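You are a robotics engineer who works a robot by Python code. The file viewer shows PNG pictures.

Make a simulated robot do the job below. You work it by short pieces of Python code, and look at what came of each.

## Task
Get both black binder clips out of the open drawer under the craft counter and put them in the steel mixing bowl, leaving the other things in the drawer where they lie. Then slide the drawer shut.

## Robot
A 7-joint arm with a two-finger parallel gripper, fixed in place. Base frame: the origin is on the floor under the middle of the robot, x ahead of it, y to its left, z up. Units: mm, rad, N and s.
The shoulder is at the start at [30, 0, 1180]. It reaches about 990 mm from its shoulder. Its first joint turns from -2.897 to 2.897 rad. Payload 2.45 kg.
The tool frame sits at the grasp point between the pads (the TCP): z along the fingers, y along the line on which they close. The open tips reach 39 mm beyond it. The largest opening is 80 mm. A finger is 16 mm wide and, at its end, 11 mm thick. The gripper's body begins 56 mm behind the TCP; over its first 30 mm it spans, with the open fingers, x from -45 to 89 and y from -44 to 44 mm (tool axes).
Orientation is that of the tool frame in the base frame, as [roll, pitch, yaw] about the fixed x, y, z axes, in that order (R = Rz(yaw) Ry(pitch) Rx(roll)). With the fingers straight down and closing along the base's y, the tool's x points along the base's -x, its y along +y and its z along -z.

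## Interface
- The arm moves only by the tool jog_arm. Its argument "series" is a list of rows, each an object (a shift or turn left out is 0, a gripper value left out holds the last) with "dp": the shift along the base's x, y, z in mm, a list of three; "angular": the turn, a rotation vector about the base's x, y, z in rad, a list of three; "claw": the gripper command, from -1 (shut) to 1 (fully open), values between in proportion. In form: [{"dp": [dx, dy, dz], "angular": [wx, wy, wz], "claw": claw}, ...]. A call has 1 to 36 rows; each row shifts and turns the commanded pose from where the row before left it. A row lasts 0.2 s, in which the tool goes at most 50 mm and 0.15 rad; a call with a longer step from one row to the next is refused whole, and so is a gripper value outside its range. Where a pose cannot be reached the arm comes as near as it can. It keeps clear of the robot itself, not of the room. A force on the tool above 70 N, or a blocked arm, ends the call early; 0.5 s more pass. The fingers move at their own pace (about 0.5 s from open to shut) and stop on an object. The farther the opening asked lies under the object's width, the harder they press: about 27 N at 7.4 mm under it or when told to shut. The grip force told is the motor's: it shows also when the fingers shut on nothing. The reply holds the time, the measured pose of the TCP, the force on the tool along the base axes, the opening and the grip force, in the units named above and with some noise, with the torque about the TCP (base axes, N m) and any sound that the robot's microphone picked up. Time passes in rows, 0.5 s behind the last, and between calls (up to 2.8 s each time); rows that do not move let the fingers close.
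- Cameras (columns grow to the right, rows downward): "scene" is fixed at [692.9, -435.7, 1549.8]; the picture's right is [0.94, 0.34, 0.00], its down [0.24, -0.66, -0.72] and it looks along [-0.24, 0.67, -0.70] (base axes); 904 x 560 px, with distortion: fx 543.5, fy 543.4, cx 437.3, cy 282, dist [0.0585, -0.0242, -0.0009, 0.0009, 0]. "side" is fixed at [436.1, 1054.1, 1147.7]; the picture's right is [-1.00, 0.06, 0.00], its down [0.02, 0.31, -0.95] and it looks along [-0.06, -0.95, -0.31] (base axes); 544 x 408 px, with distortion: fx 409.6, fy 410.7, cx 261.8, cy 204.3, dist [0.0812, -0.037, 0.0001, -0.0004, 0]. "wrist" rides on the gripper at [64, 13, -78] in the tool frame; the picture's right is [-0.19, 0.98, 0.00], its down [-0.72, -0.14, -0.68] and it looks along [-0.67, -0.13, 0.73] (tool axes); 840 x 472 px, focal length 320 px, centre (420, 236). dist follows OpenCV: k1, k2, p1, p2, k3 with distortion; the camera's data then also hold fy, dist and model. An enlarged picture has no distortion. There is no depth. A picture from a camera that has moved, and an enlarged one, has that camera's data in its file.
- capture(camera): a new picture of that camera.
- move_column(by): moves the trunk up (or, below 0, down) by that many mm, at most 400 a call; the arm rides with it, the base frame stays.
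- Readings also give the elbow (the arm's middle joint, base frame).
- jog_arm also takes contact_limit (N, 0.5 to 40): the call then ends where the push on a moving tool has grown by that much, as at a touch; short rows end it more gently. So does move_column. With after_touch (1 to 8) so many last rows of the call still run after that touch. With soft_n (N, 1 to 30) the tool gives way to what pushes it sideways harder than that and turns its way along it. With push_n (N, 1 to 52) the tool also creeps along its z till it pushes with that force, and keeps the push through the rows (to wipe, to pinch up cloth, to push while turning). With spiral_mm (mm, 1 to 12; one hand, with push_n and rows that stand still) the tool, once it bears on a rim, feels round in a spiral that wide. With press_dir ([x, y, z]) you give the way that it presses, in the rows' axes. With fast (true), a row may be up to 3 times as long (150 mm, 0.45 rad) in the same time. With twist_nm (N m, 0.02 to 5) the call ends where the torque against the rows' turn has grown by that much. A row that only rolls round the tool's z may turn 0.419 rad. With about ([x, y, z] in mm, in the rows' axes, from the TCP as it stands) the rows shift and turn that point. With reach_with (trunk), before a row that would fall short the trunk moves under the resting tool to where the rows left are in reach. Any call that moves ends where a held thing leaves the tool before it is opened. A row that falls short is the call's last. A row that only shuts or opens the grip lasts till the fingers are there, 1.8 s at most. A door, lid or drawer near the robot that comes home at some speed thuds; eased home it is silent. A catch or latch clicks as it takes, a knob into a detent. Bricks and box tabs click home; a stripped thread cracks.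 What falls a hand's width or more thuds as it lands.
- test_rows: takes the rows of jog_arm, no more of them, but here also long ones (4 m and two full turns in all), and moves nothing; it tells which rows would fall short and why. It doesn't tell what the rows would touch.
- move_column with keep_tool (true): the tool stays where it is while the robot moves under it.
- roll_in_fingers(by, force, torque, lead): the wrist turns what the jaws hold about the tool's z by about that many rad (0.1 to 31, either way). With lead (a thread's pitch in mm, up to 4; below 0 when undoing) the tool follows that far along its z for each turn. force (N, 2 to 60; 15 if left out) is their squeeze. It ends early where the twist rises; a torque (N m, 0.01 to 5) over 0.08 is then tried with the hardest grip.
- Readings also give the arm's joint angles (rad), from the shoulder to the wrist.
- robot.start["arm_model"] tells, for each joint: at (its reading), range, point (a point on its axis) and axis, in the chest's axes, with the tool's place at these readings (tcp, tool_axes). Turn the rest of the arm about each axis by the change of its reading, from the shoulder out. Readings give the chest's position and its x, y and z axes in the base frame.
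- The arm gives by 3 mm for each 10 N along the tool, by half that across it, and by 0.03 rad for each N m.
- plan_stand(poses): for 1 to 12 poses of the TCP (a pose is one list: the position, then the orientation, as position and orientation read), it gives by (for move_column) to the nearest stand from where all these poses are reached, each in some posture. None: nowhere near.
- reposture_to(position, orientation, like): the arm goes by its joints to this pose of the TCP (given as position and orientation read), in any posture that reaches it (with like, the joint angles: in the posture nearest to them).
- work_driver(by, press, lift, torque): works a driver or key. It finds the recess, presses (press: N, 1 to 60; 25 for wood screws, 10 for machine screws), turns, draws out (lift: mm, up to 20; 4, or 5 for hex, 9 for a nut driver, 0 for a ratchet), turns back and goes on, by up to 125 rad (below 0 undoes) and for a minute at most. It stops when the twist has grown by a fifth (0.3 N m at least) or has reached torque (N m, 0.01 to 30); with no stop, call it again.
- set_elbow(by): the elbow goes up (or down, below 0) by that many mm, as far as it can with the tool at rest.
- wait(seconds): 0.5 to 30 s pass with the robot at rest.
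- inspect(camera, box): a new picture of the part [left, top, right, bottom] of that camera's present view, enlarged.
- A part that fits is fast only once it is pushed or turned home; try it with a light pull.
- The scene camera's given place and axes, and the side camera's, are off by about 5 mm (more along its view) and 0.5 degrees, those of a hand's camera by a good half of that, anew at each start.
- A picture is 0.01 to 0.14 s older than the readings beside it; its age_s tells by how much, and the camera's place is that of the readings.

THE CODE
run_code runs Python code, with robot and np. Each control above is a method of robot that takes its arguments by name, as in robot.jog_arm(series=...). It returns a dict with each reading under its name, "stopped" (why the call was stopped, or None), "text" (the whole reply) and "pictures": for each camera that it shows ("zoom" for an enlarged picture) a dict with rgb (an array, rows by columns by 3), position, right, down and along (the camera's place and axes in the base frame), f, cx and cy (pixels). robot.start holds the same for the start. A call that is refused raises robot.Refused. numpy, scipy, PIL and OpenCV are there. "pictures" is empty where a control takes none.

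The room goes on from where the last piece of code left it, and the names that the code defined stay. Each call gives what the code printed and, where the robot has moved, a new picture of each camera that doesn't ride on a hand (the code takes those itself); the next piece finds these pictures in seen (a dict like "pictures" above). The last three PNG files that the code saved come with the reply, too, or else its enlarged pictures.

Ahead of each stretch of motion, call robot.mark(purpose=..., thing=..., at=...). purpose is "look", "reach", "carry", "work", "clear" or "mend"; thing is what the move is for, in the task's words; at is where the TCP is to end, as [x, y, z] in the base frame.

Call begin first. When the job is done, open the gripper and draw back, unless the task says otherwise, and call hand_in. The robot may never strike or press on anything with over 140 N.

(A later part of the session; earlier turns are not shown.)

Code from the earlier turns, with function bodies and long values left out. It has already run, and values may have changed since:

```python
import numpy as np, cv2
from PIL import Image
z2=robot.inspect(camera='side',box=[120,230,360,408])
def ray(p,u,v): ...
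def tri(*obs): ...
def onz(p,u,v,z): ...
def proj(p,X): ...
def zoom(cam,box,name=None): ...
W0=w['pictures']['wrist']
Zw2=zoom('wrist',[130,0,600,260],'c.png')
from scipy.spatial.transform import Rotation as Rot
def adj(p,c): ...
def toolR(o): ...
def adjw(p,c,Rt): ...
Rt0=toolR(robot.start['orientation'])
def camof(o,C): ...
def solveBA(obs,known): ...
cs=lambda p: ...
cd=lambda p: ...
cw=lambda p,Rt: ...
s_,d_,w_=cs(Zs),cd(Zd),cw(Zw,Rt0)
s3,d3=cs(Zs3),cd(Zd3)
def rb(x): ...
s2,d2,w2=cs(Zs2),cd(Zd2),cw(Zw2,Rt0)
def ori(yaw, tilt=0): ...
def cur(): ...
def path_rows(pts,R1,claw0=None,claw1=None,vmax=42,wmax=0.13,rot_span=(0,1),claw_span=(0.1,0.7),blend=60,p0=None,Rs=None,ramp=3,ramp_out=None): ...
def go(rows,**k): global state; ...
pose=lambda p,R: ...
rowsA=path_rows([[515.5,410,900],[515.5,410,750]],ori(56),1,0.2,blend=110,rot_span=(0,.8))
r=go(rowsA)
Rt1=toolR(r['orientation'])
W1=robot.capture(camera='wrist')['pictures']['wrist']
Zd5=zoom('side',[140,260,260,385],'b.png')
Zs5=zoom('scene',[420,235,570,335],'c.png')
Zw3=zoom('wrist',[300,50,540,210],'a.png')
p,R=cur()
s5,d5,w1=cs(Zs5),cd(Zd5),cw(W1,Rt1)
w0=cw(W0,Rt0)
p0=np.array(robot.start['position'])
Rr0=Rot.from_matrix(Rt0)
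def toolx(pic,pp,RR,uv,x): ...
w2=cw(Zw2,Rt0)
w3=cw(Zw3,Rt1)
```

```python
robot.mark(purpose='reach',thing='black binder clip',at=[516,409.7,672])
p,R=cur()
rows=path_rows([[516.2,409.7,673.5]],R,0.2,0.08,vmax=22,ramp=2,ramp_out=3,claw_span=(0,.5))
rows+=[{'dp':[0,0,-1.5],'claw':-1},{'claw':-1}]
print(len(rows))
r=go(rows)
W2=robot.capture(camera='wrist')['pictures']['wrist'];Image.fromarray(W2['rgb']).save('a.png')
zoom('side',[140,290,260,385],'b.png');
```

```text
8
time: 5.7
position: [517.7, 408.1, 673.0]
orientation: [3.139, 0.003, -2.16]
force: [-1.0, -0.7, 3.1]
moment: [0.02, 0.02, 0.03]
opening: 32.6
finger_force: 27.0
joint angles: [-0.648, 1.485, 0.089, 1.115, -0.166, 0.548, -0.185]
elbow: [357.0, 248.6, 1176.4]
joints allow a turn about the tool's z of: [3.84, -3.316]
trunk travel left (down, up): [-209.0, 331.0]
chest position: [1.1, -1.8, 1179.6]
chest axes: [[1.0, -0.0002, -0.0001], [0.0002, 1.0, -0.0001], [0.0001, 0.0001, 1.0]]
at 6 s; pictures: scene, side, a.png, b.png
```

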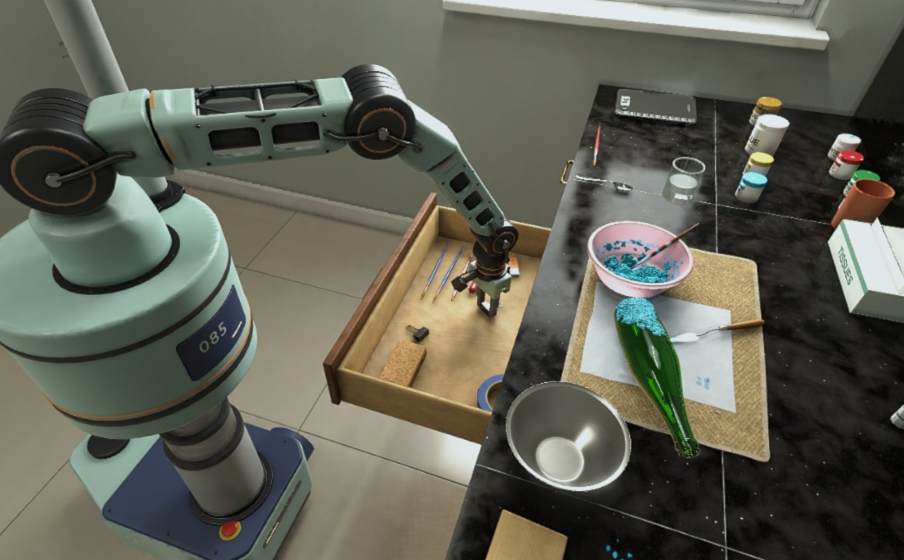

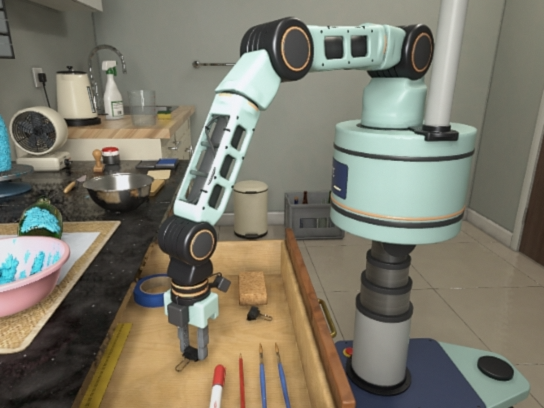

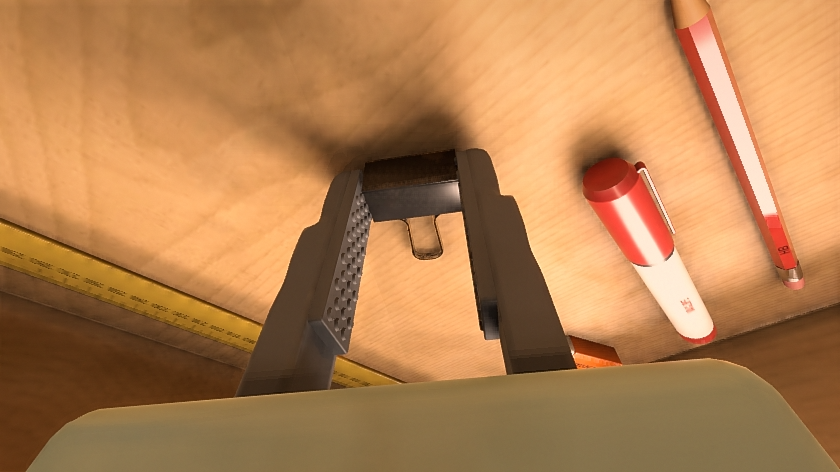

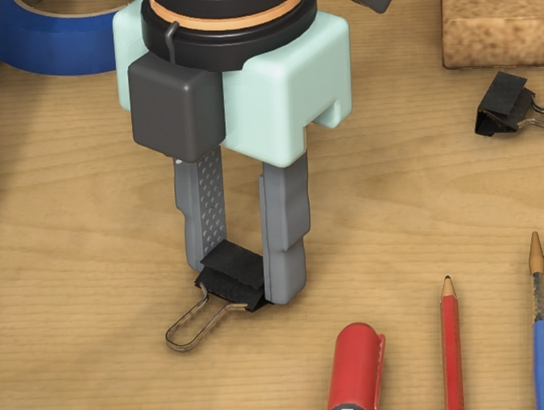

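```python
cmd_p=np.array([515.5,410,750])+sum(np.array(x.get('dp',[0,0,0])) for x in rows);cmd_R=ori(56)
print(cmd_p)
def plan(pts,R1,**k): return path_rows(pts,R1,p0=cmd_p,Rs=cmd_R,**k)
def run(rows,**k):
    global cmd_p,cmd_R
    r=go(rows,**k)
    for x in rows:
        cmd_p=cmd_p+np.array(x.get('dp',[0,0,0]));cmd_R=Rot.from_rotvec(x.get('angular',[0,0,0]))*cmd_R
    print('cmd',cmd_p.round(1));return r
tgt=[720,5.5,839]
rows=plan([[516,405,915],[720,5.5,965],tgt],ori(20),blend=[110,75],rot_span=(.2,.8),ramp_out=5)
t=robot.test_rows(series=rows);print(len(rows),t['text'])
print((cmd_p+np.cumsum([x['dp'] for x in rows],axis=0)).round(0))
robot.mark(purpose='carry',thing='black binder clip',at=tgt)
r=run(rows)
W3=robot.capture(camera='wrist')['pictures']['wrist'];Image.fromarray(W3['rgb']).save('a.png')
zoom('scene',[470,360,680,510],'b.png');
```

```text
[515.799 408.701 673.501]
21 every row is in reach
[[516. 409. 684.]
 [516. 408. 714.]
 [516. 407. 754.]
 [516. 407. 795.]
 [517. 404. 836.]
 [523. 391. 875.]
 [536. 366. 905.]
 [553. 333. 922.]
 [572. 296. 929.]
 [590. 260. 933.]
 [609. 223. 938.]
 [628. 186. 942.]
 [646. 150. 947.]
 [665. 113. 952.]
 [684.  76. 956.]
 [703.  40. 955.]
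 [717.  12. 929.]
 [720.   6. 894.]
 [720.   6. 864.]
 [720.   6. 845.]
 [720.   6. 839.]]
time: 10.5
position: [720.7, 3.0, 837.1]
orientation: [-3.138, 0.001, -2.794]
force: [-0.3, -0.1, -1.3]
moment: [-0.02, -0.03, -0.01]
opening: 32.6
finger_force: 27.1
joint angles: [-0.009, 1.234, -0.007, 1.119, 0.005, 0.785, -0.344]
elbow: [423.4, 1.2, 1277.4]
joints allow a turn about the tool's z of: [3.84, -3.142]
trunk travel left (down, up): [-209.0, 331.0]
chest position: [0.9, -1.8, 1180.1]
chest axes: [[1.0, -0.0008, -0.0005], [0.0008, 1.0, -0.0001], [0.0005, 0.0001, 1.0]]
cmd [720.    5.5 839. ]
at 11 s; pictures: scene, side, a.png, b.png
```

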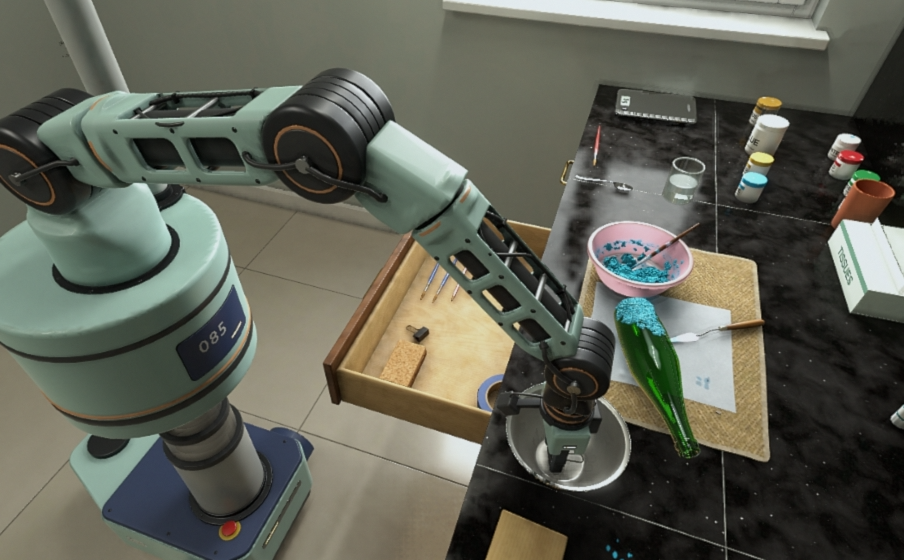

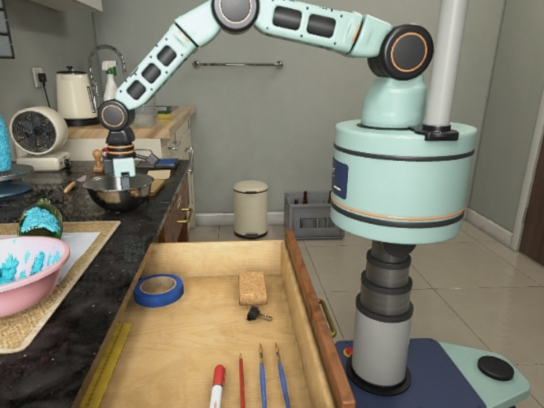

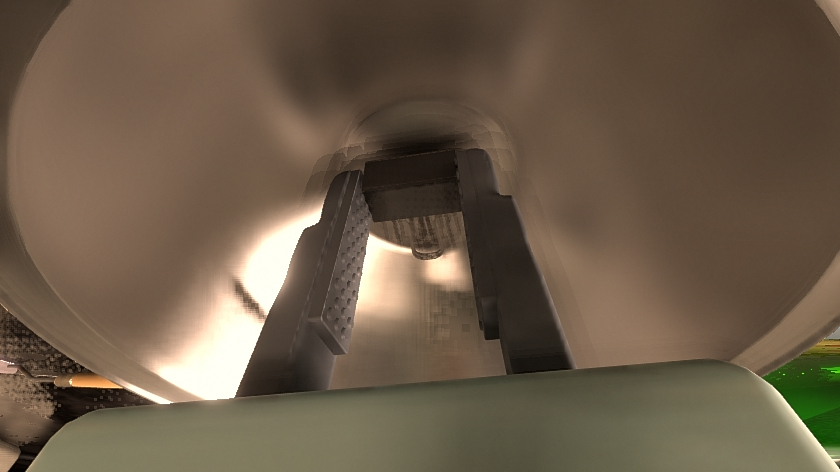

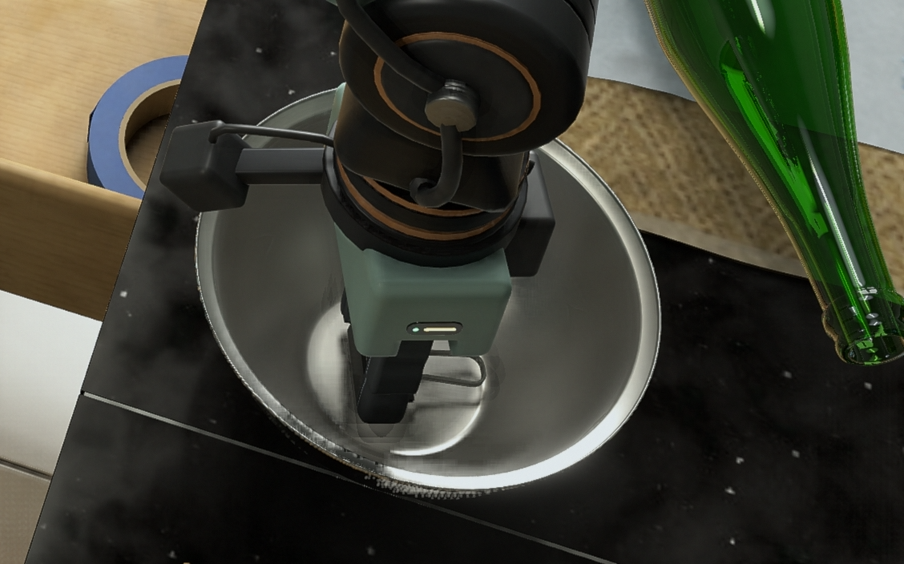

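```python
RB=ori(-20,-10)
gB=np.array([404,288.2,674.]);preB=gB-70*RB.as_matrix()[:,2]
rel=[{'dp':[0,0,-1.0],'claw':0.1},{'claw':0.1}]
rowsB=path_rows([[720,5.5,965],gB-250*RB.as_matrix()[:,2],preB],RB,p0=cmd_p+[0,0,-1],Rs=cmd_R,blend=[70,110],rot_span=(.18,.8),ramp_out=4)
print(preB,robot.test_rows(series=rel+rowsB)['text'])
print((cmd_p+np.cumsum([x['dp'] for x in rowsB],axis=0)).round(0))
robot.mark(purpose='clear',thing='black binder clip',at=[720,5.5,838])
r=run(rel)
if r['opening']>38 and not r['stopped']:
    robot.mark(purpose='reach',thing='second black binder clip',at=gB.tolist())
    r=run(rowsB)
Rt4=toolR(r['orientation'])
W4=robot.capture(camera='wrist')['pictures']['wrist'];Image.fromarray(W4['rgb']).save('a.png')
zoom('scene',[470,360,680,510],'b.png');Zd7=zoom('side',[195,230,335,335],'c.png')
```

```text
[415.42231378 284.04261778 742.93654271] every row is in reach
[[720.   6. 850.]
 [720.   6. 879.]
 [718.   7. 918.]
 [703.  22. 951.]
 [674.  50. 958.]
 [645.  78. 954.]
 [616. 107. 949.]
 [587. 135. 944.]
 [558. 163. 940.]
 [529. 192. 935.]
 [500. 220. 927.]
 [472. 245. 911.]
 [450. 264. 883.]
 [435. 276. 847.]
 [426. 280. 808.]
 [420. 282. 774.]
 [417. 284. 752.]
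 [415. 284. 744.]]
time: 12.1
position: [720.0, 6.3, 836.4]
orientation: [-3.137, 0.002, -2.791]
force: [-0.2, -0.2, 0.2]
moment: [0.03, -0.02, -0.03]
opening: 44.2
finger_force: 0.0
joint angles: [-0.012, 1.236, -0.005, 1.119, 0.005, 0.785, -0.342]
elbow: [425.8, 6.8, 1276.8]
joints allow a turn about the tool's z of: [3.84, -3.142]
trunk travel left (down, up): [-209.0, 331.0]
chest position: [1.5, -1.8, 1180.1]
chest axes: [[1.0, 0.0007, -0.0004], [-0.0007, 1.0, 0.0], [0.0004, 0.0, 1.0]]
cmd [720.    5.5 838. ]
time: 16.3
position: [415.4, 283.5, 744.2]
orientation: [-3.136, -0.177, 2.792]
force: [0.2, 0.5, 0.4]
moment: [0.02, -0.03, -0.01]
opening: 44.2
finger_force: 0.0
joint angles: [-0.557, 1.168, 0.023, 1.78, 0.367, 0.326, 0.56]
elbow: [357.6, 206.3, 1303.7]
joints allow a turn about the tool's z of: [3.142, -4.887]
trunk travel left (down, up): [-209.0, 331.0]
chest position: [1.3, -1.7, 1180.1]
chest axes: [[1.0, 0.0003, -0.0003], [-0.0003, 1.0, -0.0002], [0.0003, 0.0002, 1.0]]
cmd [415.4 284.  742.9]
at 16 s; pictures: scene, side, a.png, b.png, c.png
```

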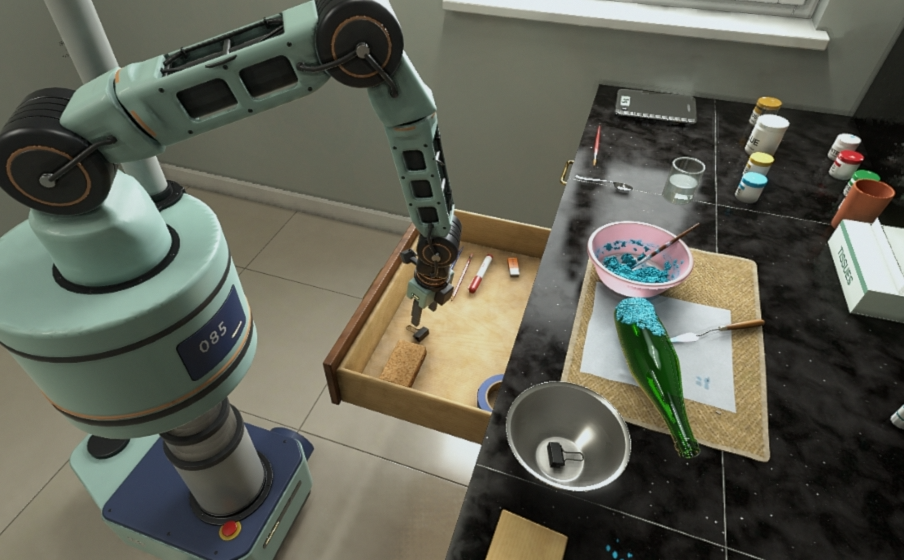

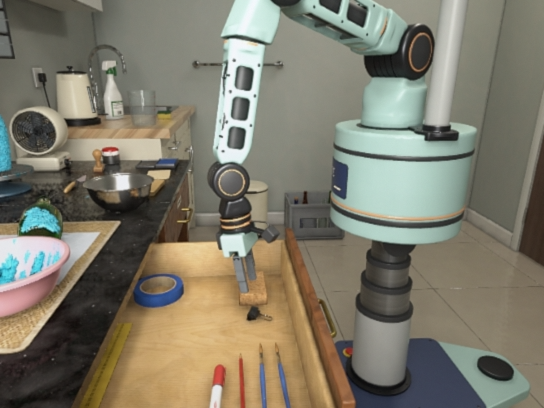

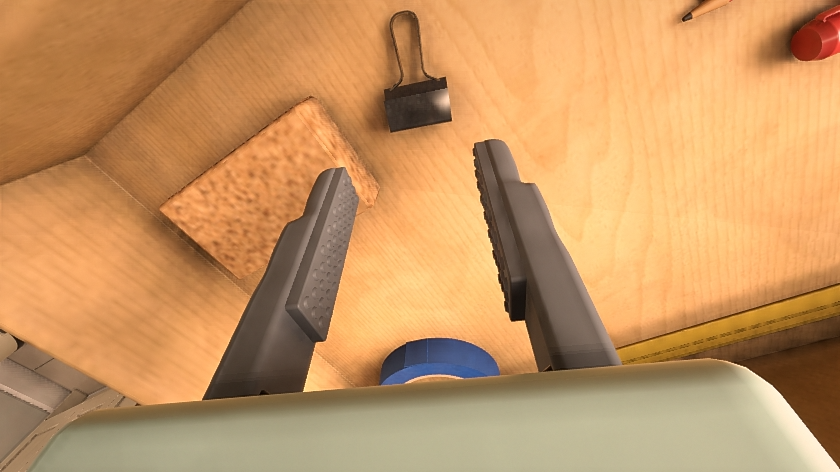

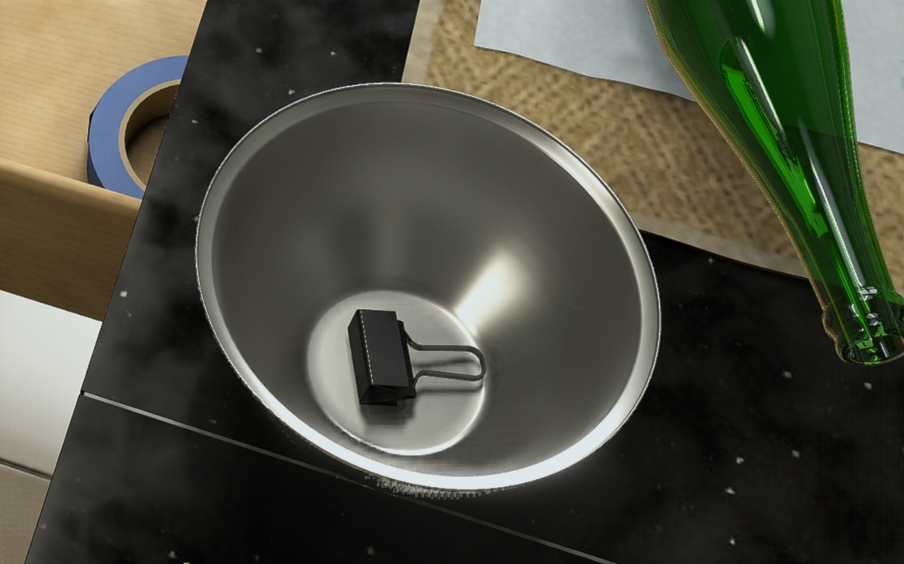

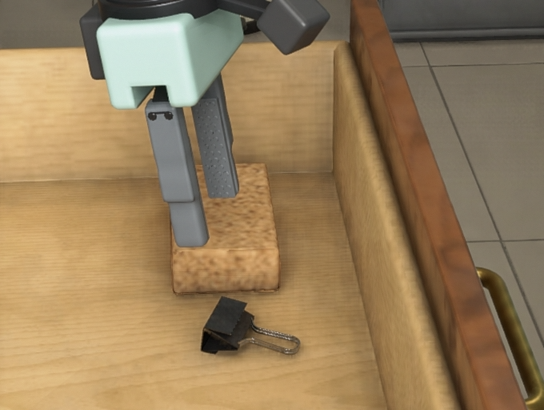

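```python
p,R=cur();w4=cw(W4,Rt4)
for n,uv,z in [('back top -y',(389,132),660),('back top +y',(452,121),660),('jaw -y',(384,90),650),('jaw +y',(446,77),650),('handle',(403,11),648),('cork1',(310,97),672),('cork2',(378,188),672)]:
    X=onz(w4,*uv,z);print(n,X,R.inv().apply(X-p).round(1))
print(toolx(w4,p,R,(345,167),8),toolx(w4,p,R,(476,143),8))
print(tri((w4,452,121),(s_,263,326),(d_,373,93)),tri((w4,389,132),(s_,205,378),(d_,394,55)))
```

```text
back top -y [400.4 270.2 660. ] [ -5.4 -17.2  84.7]
back top +y [412.1 301.  660. ] [-5.9 15.8 84.4]
jaw -y [383.  277.4 650. ] [ 11.3 -16.3  97.8]
jaw +y [394.  307.7 650. ] [11.4 16.  97.6]
handle [359.9 303.7 648. ] [ 41.2   0.6 105.1]
cork1 [366.8 250.7 672. ] [ 21.2 -47.   77.4]
cork2 [420.  251.6 672. ] [-27.7 -28.   68.5]
[  8.  -26.6  30.9] [ 8.  22.2 31.2]
(array([412.8, 301.3, 659.6]), [0.7, 0.4, 0.5]) (array([401.5, 270.7, 660.3]), [1.2, 0.7, 0.7])
at 16 s; pictures: none, as the robot has not moved
```

```python
g=[402.8,290.0,673.8]
rows=plan([g],cmd_R,claw0=0.1,claw1=0.1,vmax=22,ramp=2,ramp_out=3)
rows+=[{'dp':[0,0,-1.0],'claw':-1},{'claw':-1}]
robot.mark(purpose='reach',thing='second black binder clip',at=[402.8,290,672.8])
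r=run(rows)
W5=robot.capture(camera='wrist')['pictures']['wrist'];Image.fromarray(W5['rgb']).save('a.png')
zoom('side',[195,230,335,335],'b.png');
```

```text
time: 18.4
position: [402.5, 290.0, 672.3]
orientation: [-3.139, -0.168, 2.793]
force: [0.3, 0.5, 1.4]
moment: [0.01, 0.0, 0.02]
opening: 32.2
finger_force: 26.6
joint angles: [-0.564, 1.33, 0.045, 1.682, 0.375, 0.25, 0.555]
elbow: [370.9, 217.7, 1242.1]
joints allow a turn about the tool's z of: [3.142, -4.887]
trunk travel left (down, up): [-209.0, 331.0]
chest position: [1.4, -1.8, 1180.1]
chest axes: [[1.0, 0.0, -0.0003], [0.0, 1.0, -0.0001], [0.0003, 0.0001, 1.0]]
cmd [402.8 290.  672.8]
at 18 s; pictures: scene, side, a.png, b.png
```

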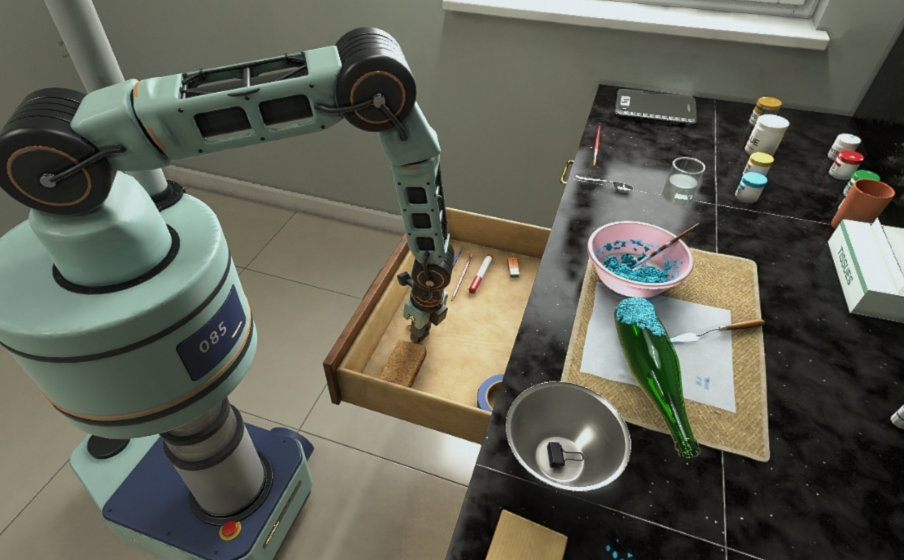

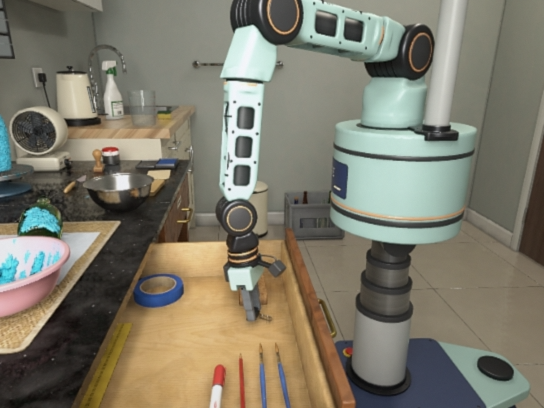

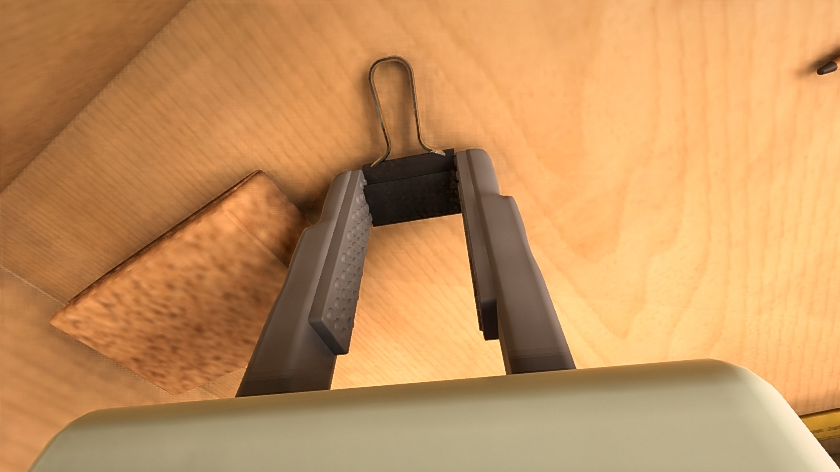

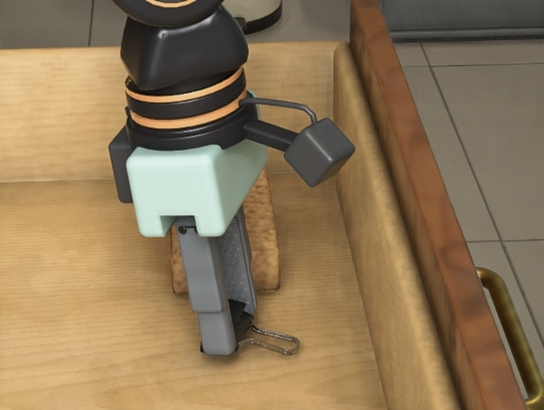

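```python
tgt=[744,4,855]
rows=plan([[425,282,910],[744,4,970],tgt],ori(-15,-10),blend=[120,70],rot_span=(.2,.8),ramp_out=5)
t=robot.test_rows(series=rows);print(len(rows),t['text'])
print((cmd_p+np.cumsum([x['dp'] for x in rows],axis=0)).round(0)[-9:])
if 'every row' in t['text']:
    robot.mark(purpose='carry',thing='second black binder clip',at=tgt)
    r=run(rows)
    W6=robot.capture(camera='wrist')['pictures']['wrist'];Image.fromarray(W6['rgb']).save('a.png')
    zoom('scene',[470,360,680,510],'b.png')
    Zd8=zoom('side',[290,280,360,360],'c.png')
```

```text
20 every row is in reach
[[613. 118. 945.]
 [645.  91. 951.]
 [676.  63. 957.]
 [707.  36. 961.]
 [735.  12. 945.]
 [744.   4. 910.]
 [744.   4. 881.]
 [744.   4. 862.]
 [744.   4. 855.]]
time: 23.0
position: [744.1, 2.6, 854.5]
orientation: [3.139, -0.174, 2.879]
force: [-1.1, -0.3, 0.6]
moment: [-0.02, 0.04, -0.02]
opening: 32.2
finger_force: 27.1
joint angles: [-0.028, 1.393, -0.108, 0.723, 0.168, 1.201, 0.19]
elbow: [435.8, 5.3, 1212.3]
joints allow a turn about the tool's z of: [2.967, -3.491]
trunk travel left (down, up): [-209.0, 331.0]
chest position: [1.5, -1.9, 1180.1]
chest axes: [[1.0, 0.0002, -0.0004], [-0.0002, 1.0, 0.0], [0.0004, 0.0, 1.0]]
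cmd [744.   4. 855.]
at 23 s; pictures: scene, side, a.png, b.png, c.png
```

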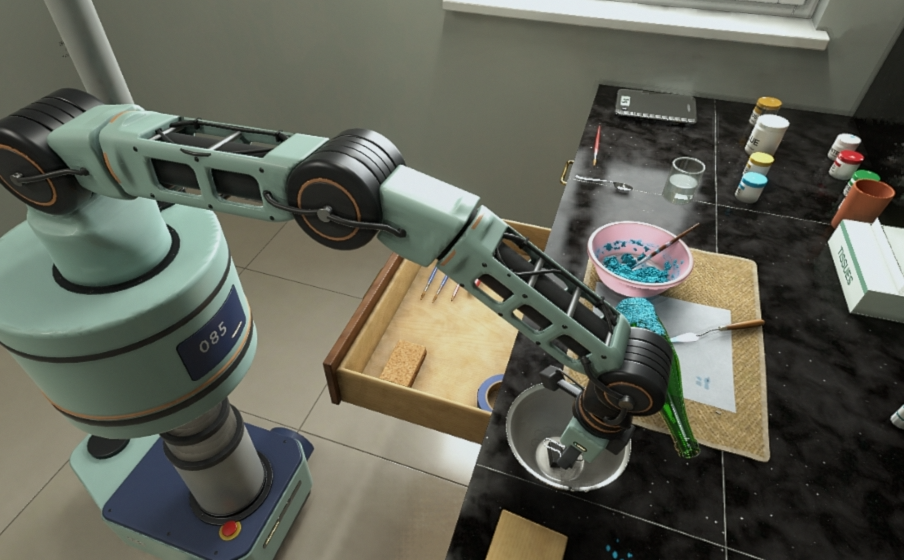

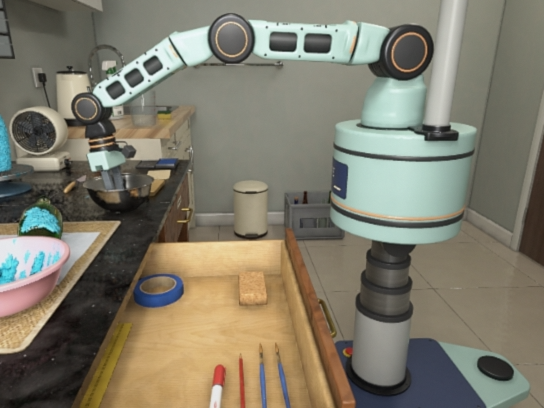

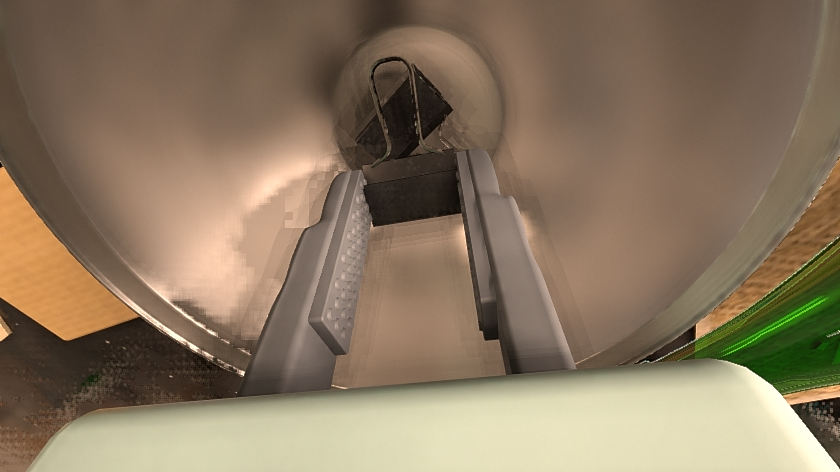

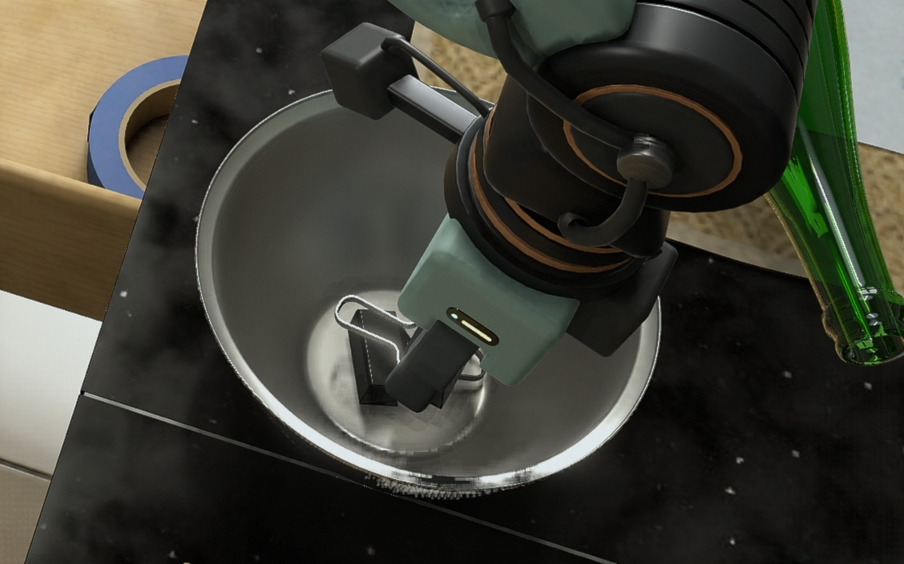

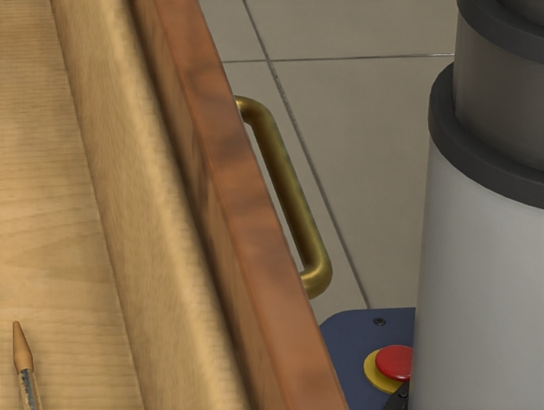

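```python
def onax(p,u,v,ax,val):
    o,d=ray(p,u,v);return (o+d*(val-o[ax])/d[ax]).round(1)
d8=cd(Zd8)
print('feet',onax(w2,342,46,0,292),onax(w2,489,10,0,292))
print('bar',onax(d8,264,112,1,316),onax(d8,321,278,1,412))
print('neighbour feet',tri((d3,470,272),(w0,133,247)),tri((d3,453,318),(w0,178,240)))
print('other neighbour',onz(w0,707,153,695),onz(w0,780,142,695))
print('neighbour lower edge', onz(w0,0,262,627),onz(w0,200,222,627),onz(w0,700,128,627))
print('counter edge',onz(w0,400,232,802),onz(w0,700,186,802))
print('tape top',tri((s2,571,421),(cd(z2['pictures']['zoom']),88,106)))
Image.fromarray(W0['rgb'][90:300,0:840]).resize((1680,420),Image.LANCZOS).save('a.png')
zoom('side',[140,150,240,260],'b.png');
```

```text
feet [292.  296.7 670.7] [292.  422.1 668.4]
bar [256.3 316.  692.9] [255.3 412.  683.4]
neighbour feet (array([ 623.3, -318.7,  687.5]), [2.2, 2.2]) (array([ 622.1, -194.3,  689.8]), [2.1, 2.1])
other neighbour [613.6 922.5 695. ] [ 615.  1042.5  695. ]
neighbour lower edge [ 649.7 -819.4  627. ] [ 626.9 -175.8  627. ] [600.6 945.8 627. ]
counter edge [602.4 348.2 802. ] [598.3 842.7 802. ]
tape top (array([594.8, 189.1, 702.9]), [16.9, 16.9])
at 23 s; pictures: a.png, b.png
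```

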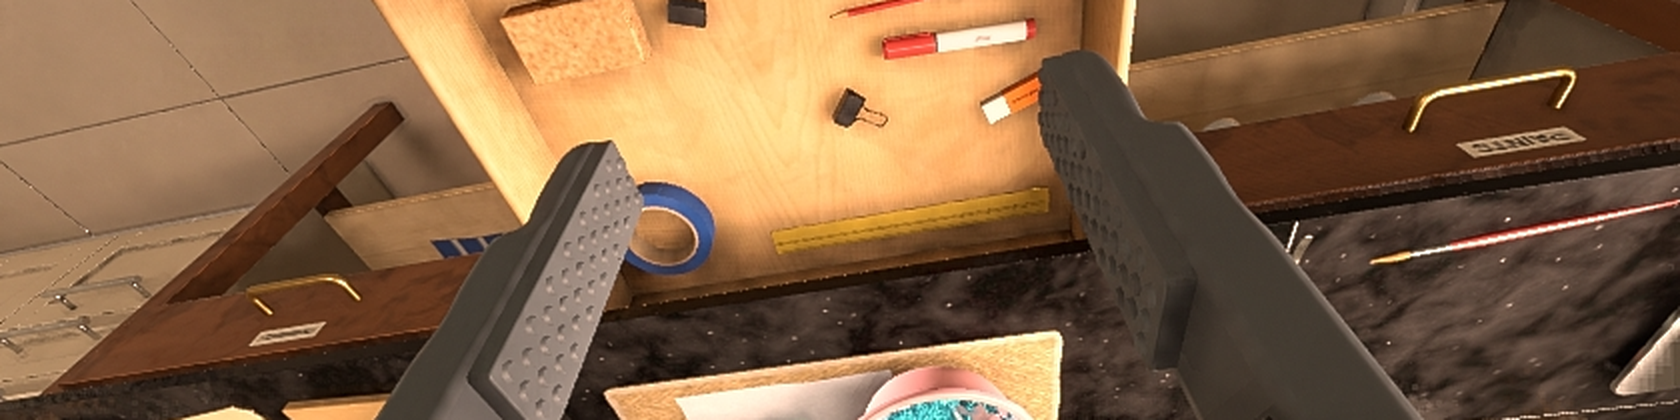

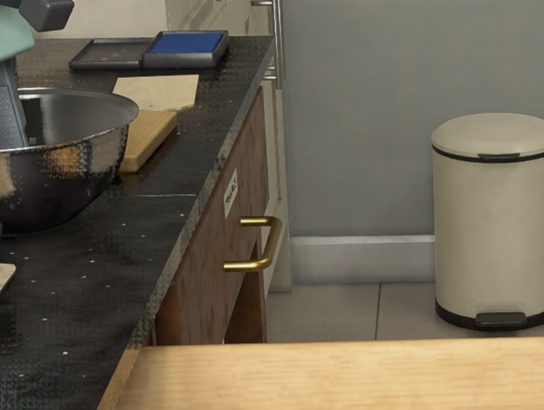

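```python
RP=ori(0,50)
pre=[257,364,733]
rel=[{'dp':[0,0,-2.0],'claw':0.1},{'claw':0.1}]
rowsP=path_rows([[744,4,965],[240,364,880],[235,364,738],pre],RP,claw0=0.1,claw1=-1,claw_span=(.35,.65),p0=cmd_p+[0,0,-2],Rs=cmd_R,blend=[70,100,30],rot_span=(.12,.85),ramp_out=5)
t=robot.test_rows(series=rel+rowsP);print(len(rowsP),t['text'])
print((cmd_p+[0,0,-2]+np.cumsum([x['dp'] for x in rowsP],axis=0)).round(0))
tot=[{'dp':(np.array([744,4,965])-cmd_p).tolist()},{'dp':[240-744,360,-85],'angular':(RP*cmd_R.inv()).as_rotvec().tolist()},{'dp':[17,0,-147]},{'dp':[360,0,0]}]
t2=robot.test_rows(series=tot);print(t2['text'])
if 'every row' in t['text'] and 'every row' in t2['text']:
    robot.mark(purpose='clear',thing='second black binder clip',at=[744,4,853])
    r=run(rel)
    if r['opening']>38 and not r['stopped']:
        robot.mark(purpose='reach',thing='drawer',at=pre)
        r=run(rowsP)
    Rt7=toolR(r['orientation'])
    W7=robot.capture(camera='wrist')['pictures']['wrist'];Image.fromarray(W7['rgb']).save('a.png')
    zoom('scene',[470,360,680,510],'b.png');Zd9=zoom('side',[280,230,440,360],'c.png')
```

```text
23 every row is in reach
[[744.   4. 864.]
 [744.   4. 893.]
 [738.   8. 932.]
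 [711.  27. 955.]
 [678.  51. 954.]
 [644.  75. 948.]
 [611.  99. 942.]
 [577. 123. 937.]
 [543. 147. 931.]
 [510. 171. 926.]
 [476. 195. 920.]
 [443. 219. 914.]
 [409. 243. 909.]
 [376. 267. 903.]
 [342. 291. 897.]
 [309. 315. 891.]
 [276. 338. 879.]
 [250. 356. 853.]
 [238. 364. 815.]
 [236. 364. 778.]
 [239. 364. 749.]
 [251. 364. 735.]
 [257. 364. 733.]]
every row is in reach
time: 24.3
position: [744.4, 2.5, 852.2]
orientation: [3.139, -0.174, 2.879]
force: [0.0, -0.4, -0.4]
moment: [0.02, 0.06, -0.01]
opening: 43.8
finger_force: 0.0
joint angles: [-0.028, 1.398, -0.108, 0.716, 0.168, 1.203, 0.19]
elbow: [436.6, 8.5, 1211.1]
joints allow a turn about the tool's z of: [2.967, -3.491]
trunk travel left (down, up): [-209.0, 331.0]
chest position: [1.4, -1.9, 1180.1]
chest axes: [[1.0, 0.0002, -0.0004], [-0.0002, 1.0, 0.0], [0.0004, 0.0, 1.0]]
cmd [744.   4. 853.]
time: 30.1
position: [256.3, 364.4, 732.1]
orientation: [-3.14, 0.871, 3.139]
force: [0.2, 0.5, 0.6]
moment: [-0.01, 0.0, -0.01]
opening: 0.3
finger_force: 24.2
joint angles: [-1.346, 1.34, 0.035, 1.995, 1.223, -0.96, 0.222]
elbow: [119.9, 397.3, 1235.5]
joints allow a turn about the tool's z of: [3.665, 0.0]
trunk travel left (down, up): [-209.0, 331.0]
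chest position: [0.3, 0.7, 1183.0]
chest axes: [[1.0, -0.0017, -0.0005], [0.0017, 1.0, -0.0002], [0.0005, 0.0002, 1.0]]
cmd [257. 364. 733.]
at 30 s; pictures: scene, side, a.png, b.png, c.png
```

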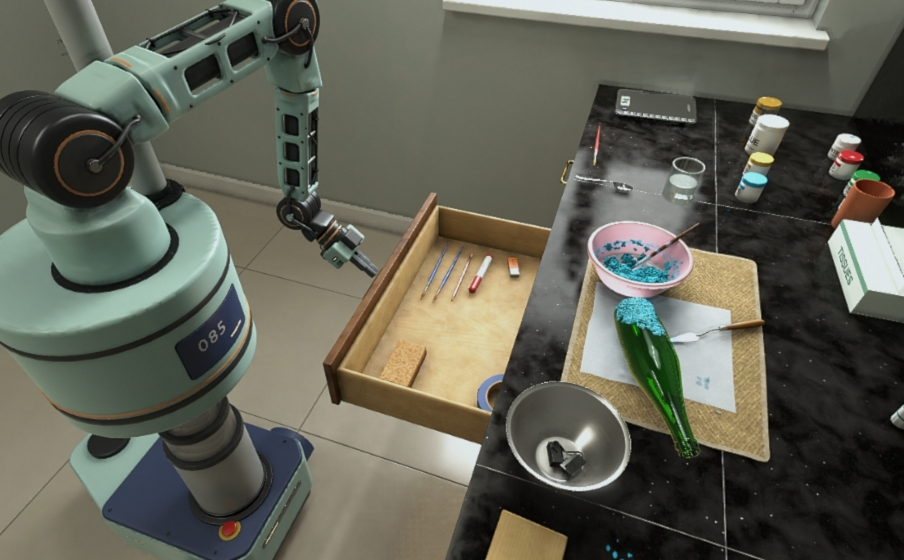

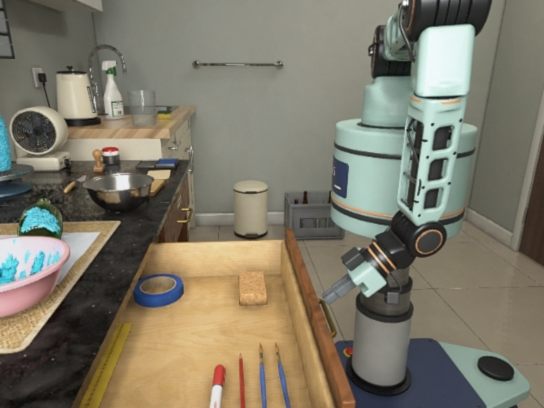

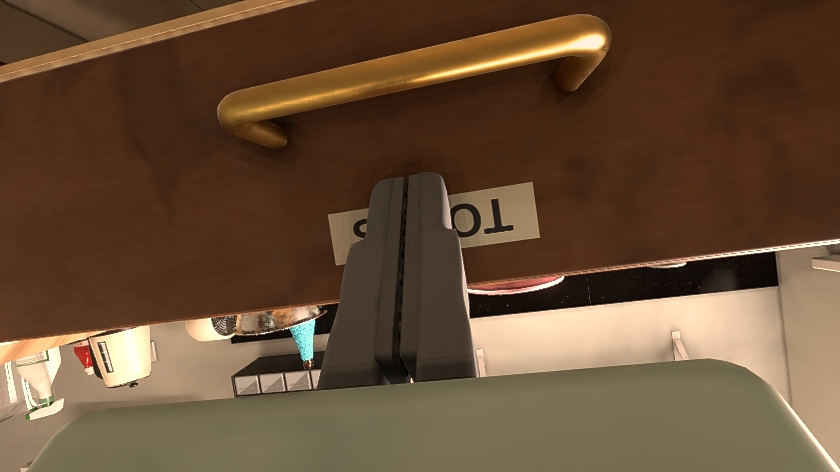

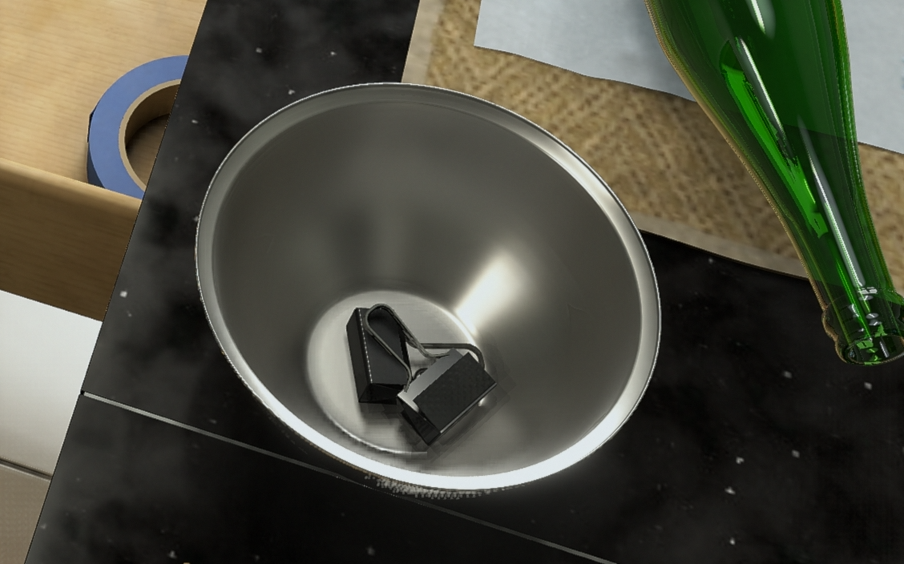

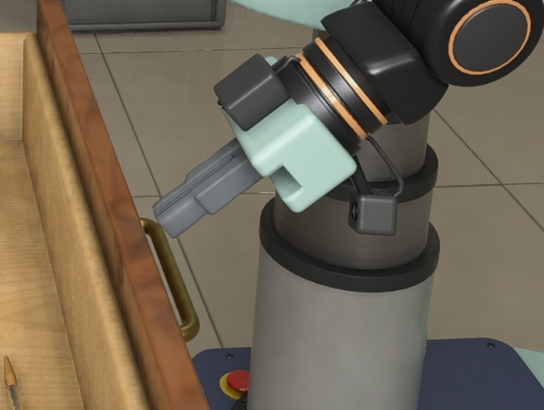

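```python
p,R=cur();w7=cw(W7,Rt7);d9=cd(Zd9)
print('tip',toolx(w7,p,R,(406,176),8))
print('tip side',onax(d9,153,205,1,370),onax(d9,172,238,1,375))
print('handle feet',onax(w7,275,137,0,292),onax(w7,568,80,0,292))
print('black box',onax(d9,213,88,1,380))
def push_rows(dist,n=36,ri=9,ro=7,v0=3.0,v1=3.0):
    k=np.arange(n)+.5
    s=lambda x:(1-np.cos(np.pi*np.clip(x,0,1)))/2
    sh=s((k-3)/ri)*s((n-k)/ro)
    base=np.full(n,v0);a=(dist-base.sum())/sh.sum()
    return [{'dp':[float(x),0,0]} for x in base+a*sh]
pr=push_rows(335)
print(np.round([x['dp'][0] for x in pr],1))
print(robot.test_rows(series=pr)['text'])
print(robot.test_rows(series=[{'dp':[10,0,0]}]*36)['text'])
```

```text
tip [ 8.  -4.3 17.4]
tip side [272.9 370.  741.5] [261.4 375.  721.6]
handle feet [292.  300.  683.9] [292.  425.2 684.3]
black box [243.7 380.  822.5]
[ 3.   3.   3.   3.1  3.6  4.6  6.   7.5  9.1 10.5 11.5 12.  12.1 12.1
 12.1 12.1 12.1 12.1 12.1 12.1 12.1 12.1 12.1 12.1 12.1 12.1 12.1 12.1
 12.1 12.  11.1  9.5  7.5  5.6  4.   3.1]
every row is in reach
every row is in reach
at 30 s; pictures: scene, side
```

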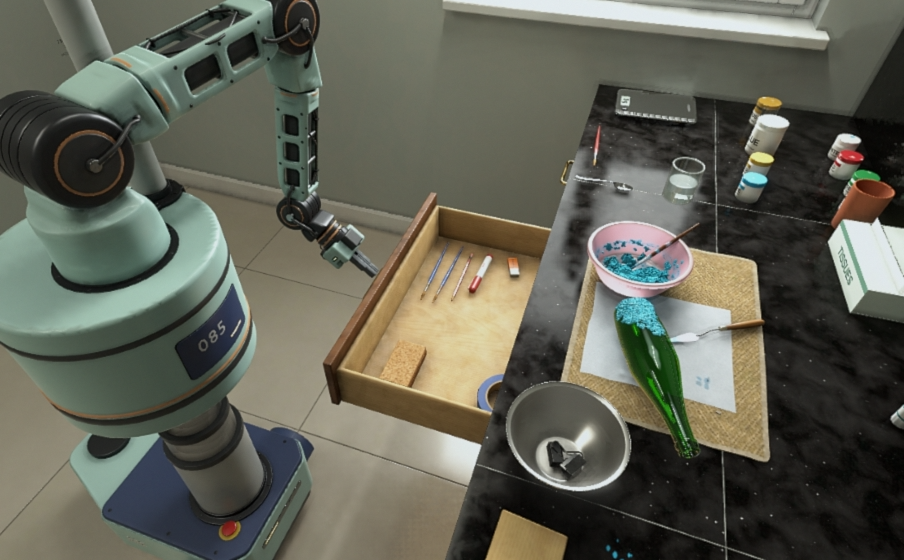

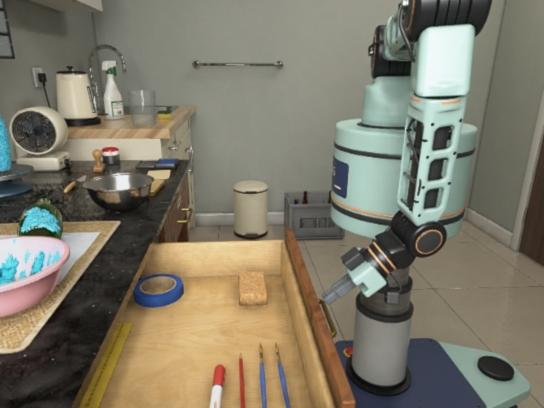

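```python
robot.mark(purpose='work',thing='drawer',at=[604,364,733])
r=run(push_rows(332))
Rt8=toolR(r['orientation'])
W8=robot.capture(camera='wrist')['pictures']['wrist'];Image.fromarray(W8['rgb']).save('a.png')
zoom('side',[70,200,250,400],'b.png');
```

```text
time: 37.9
position: [588.7, 363.7, 733.3]
orientation: [-3.14, 0.87, -3.139]
force: [-2.2, 0.2, -1.2]
moment: [0.02, 0.01, 0.0]
opening: 0.3
finger_force: 24.3
joint angles: [-0.923, 1.419, -0.251, 1.48, 0.977, -0.527, -0.079]
elbow: [285.2, 319.7, 1208.8]
joints allow a turn about the tool's z of: [4.363, -2.793]
trunk travel left (down, up): [-209.0, 331.0]
chest position: [0.7, 0.8, 1183.0]
chest axes: [[1.0, 0.0001, -0.0003], [-0.0001, 1.0, -0.0002], [0.0003, 0.0002, 1.0]]
cmd [589. 364. 733.]
at 38 s; pictures: scene, side, a.png, b.png
```

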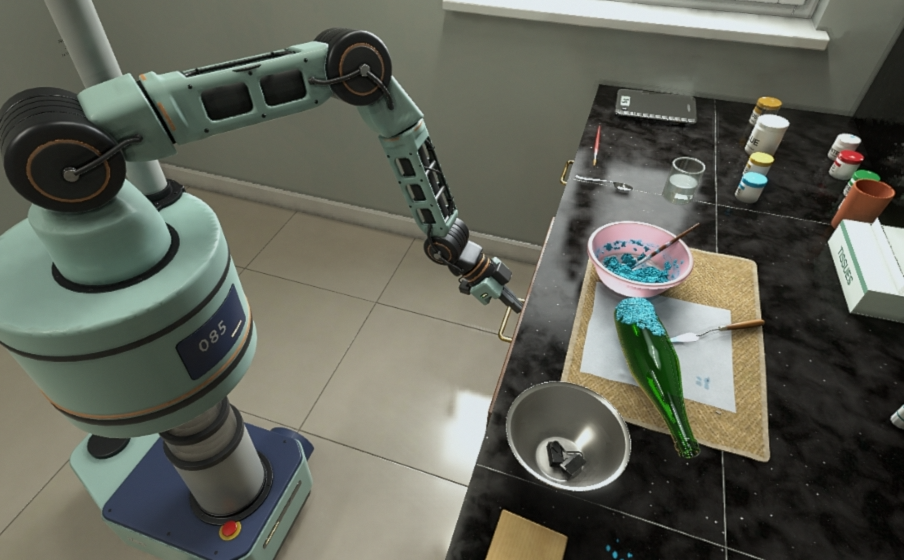

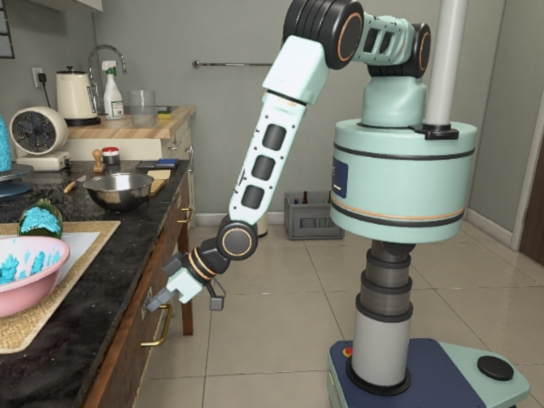

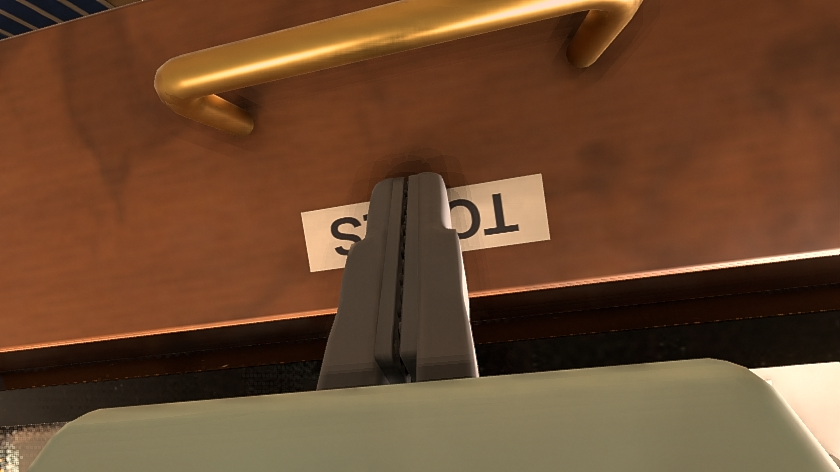

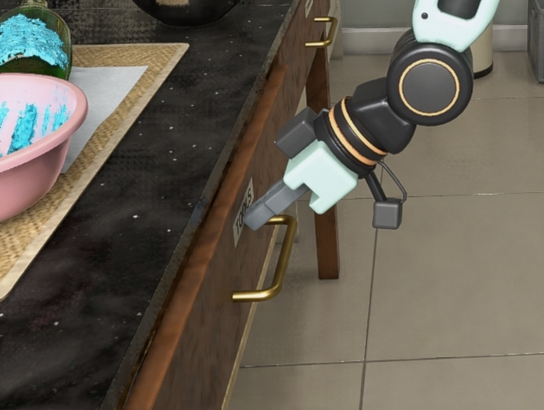

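```python
robot.mark(purpose='work',thing='drawer',at=[605,364,733])
r=go([{'dp':[2.5,0,0]}]*12,contact_limit=8)
Rt9=toolR(r['orientation'])
W9=robot.capture(camera='wrist')['pictures']['wrist'];Image.fromarray(W9['rgb']).save('a.png')
Zd10=zoom('side',[70,200,250,400],'b.png');Zs10=zoom('scene',[440,140,640,400],'c.png')
```

```text
time: 40.4
position: [606.1, 363.4, 731.4]
orientation: [-3.138, 0.873, 3.141]
force: [-0.5, -0.3, 0.3]
moment: [-0.02, -0.05, -0.02]
opening: 0.3
finger_force: 24.0
joint angles: [-0.916, 1.431, -0.278, 1.436, 0.995, -0.489, -0.099]
elbow: [286.0, 313.5, 1196.6]
joints allow a turn about the tool's z of: [4.363, -3.84]
trunk travel left (down, up): [-209.0, 331.0]
chest position: [-0.5, 0.2, 1180.7]
chest axes: [[1.0, -0.0002, -0.0001], [0.0002, 1.0, -0.0002], [0.0001, 0.0002, 1.0]]
heard: thud
stopped in row 10: the force on the tool changed by as much as was asked; the commanded pose now lies on the row's line, as far along as the tool got
at 40 s; pictures: scene, side, a.png, b.png, c.png
```

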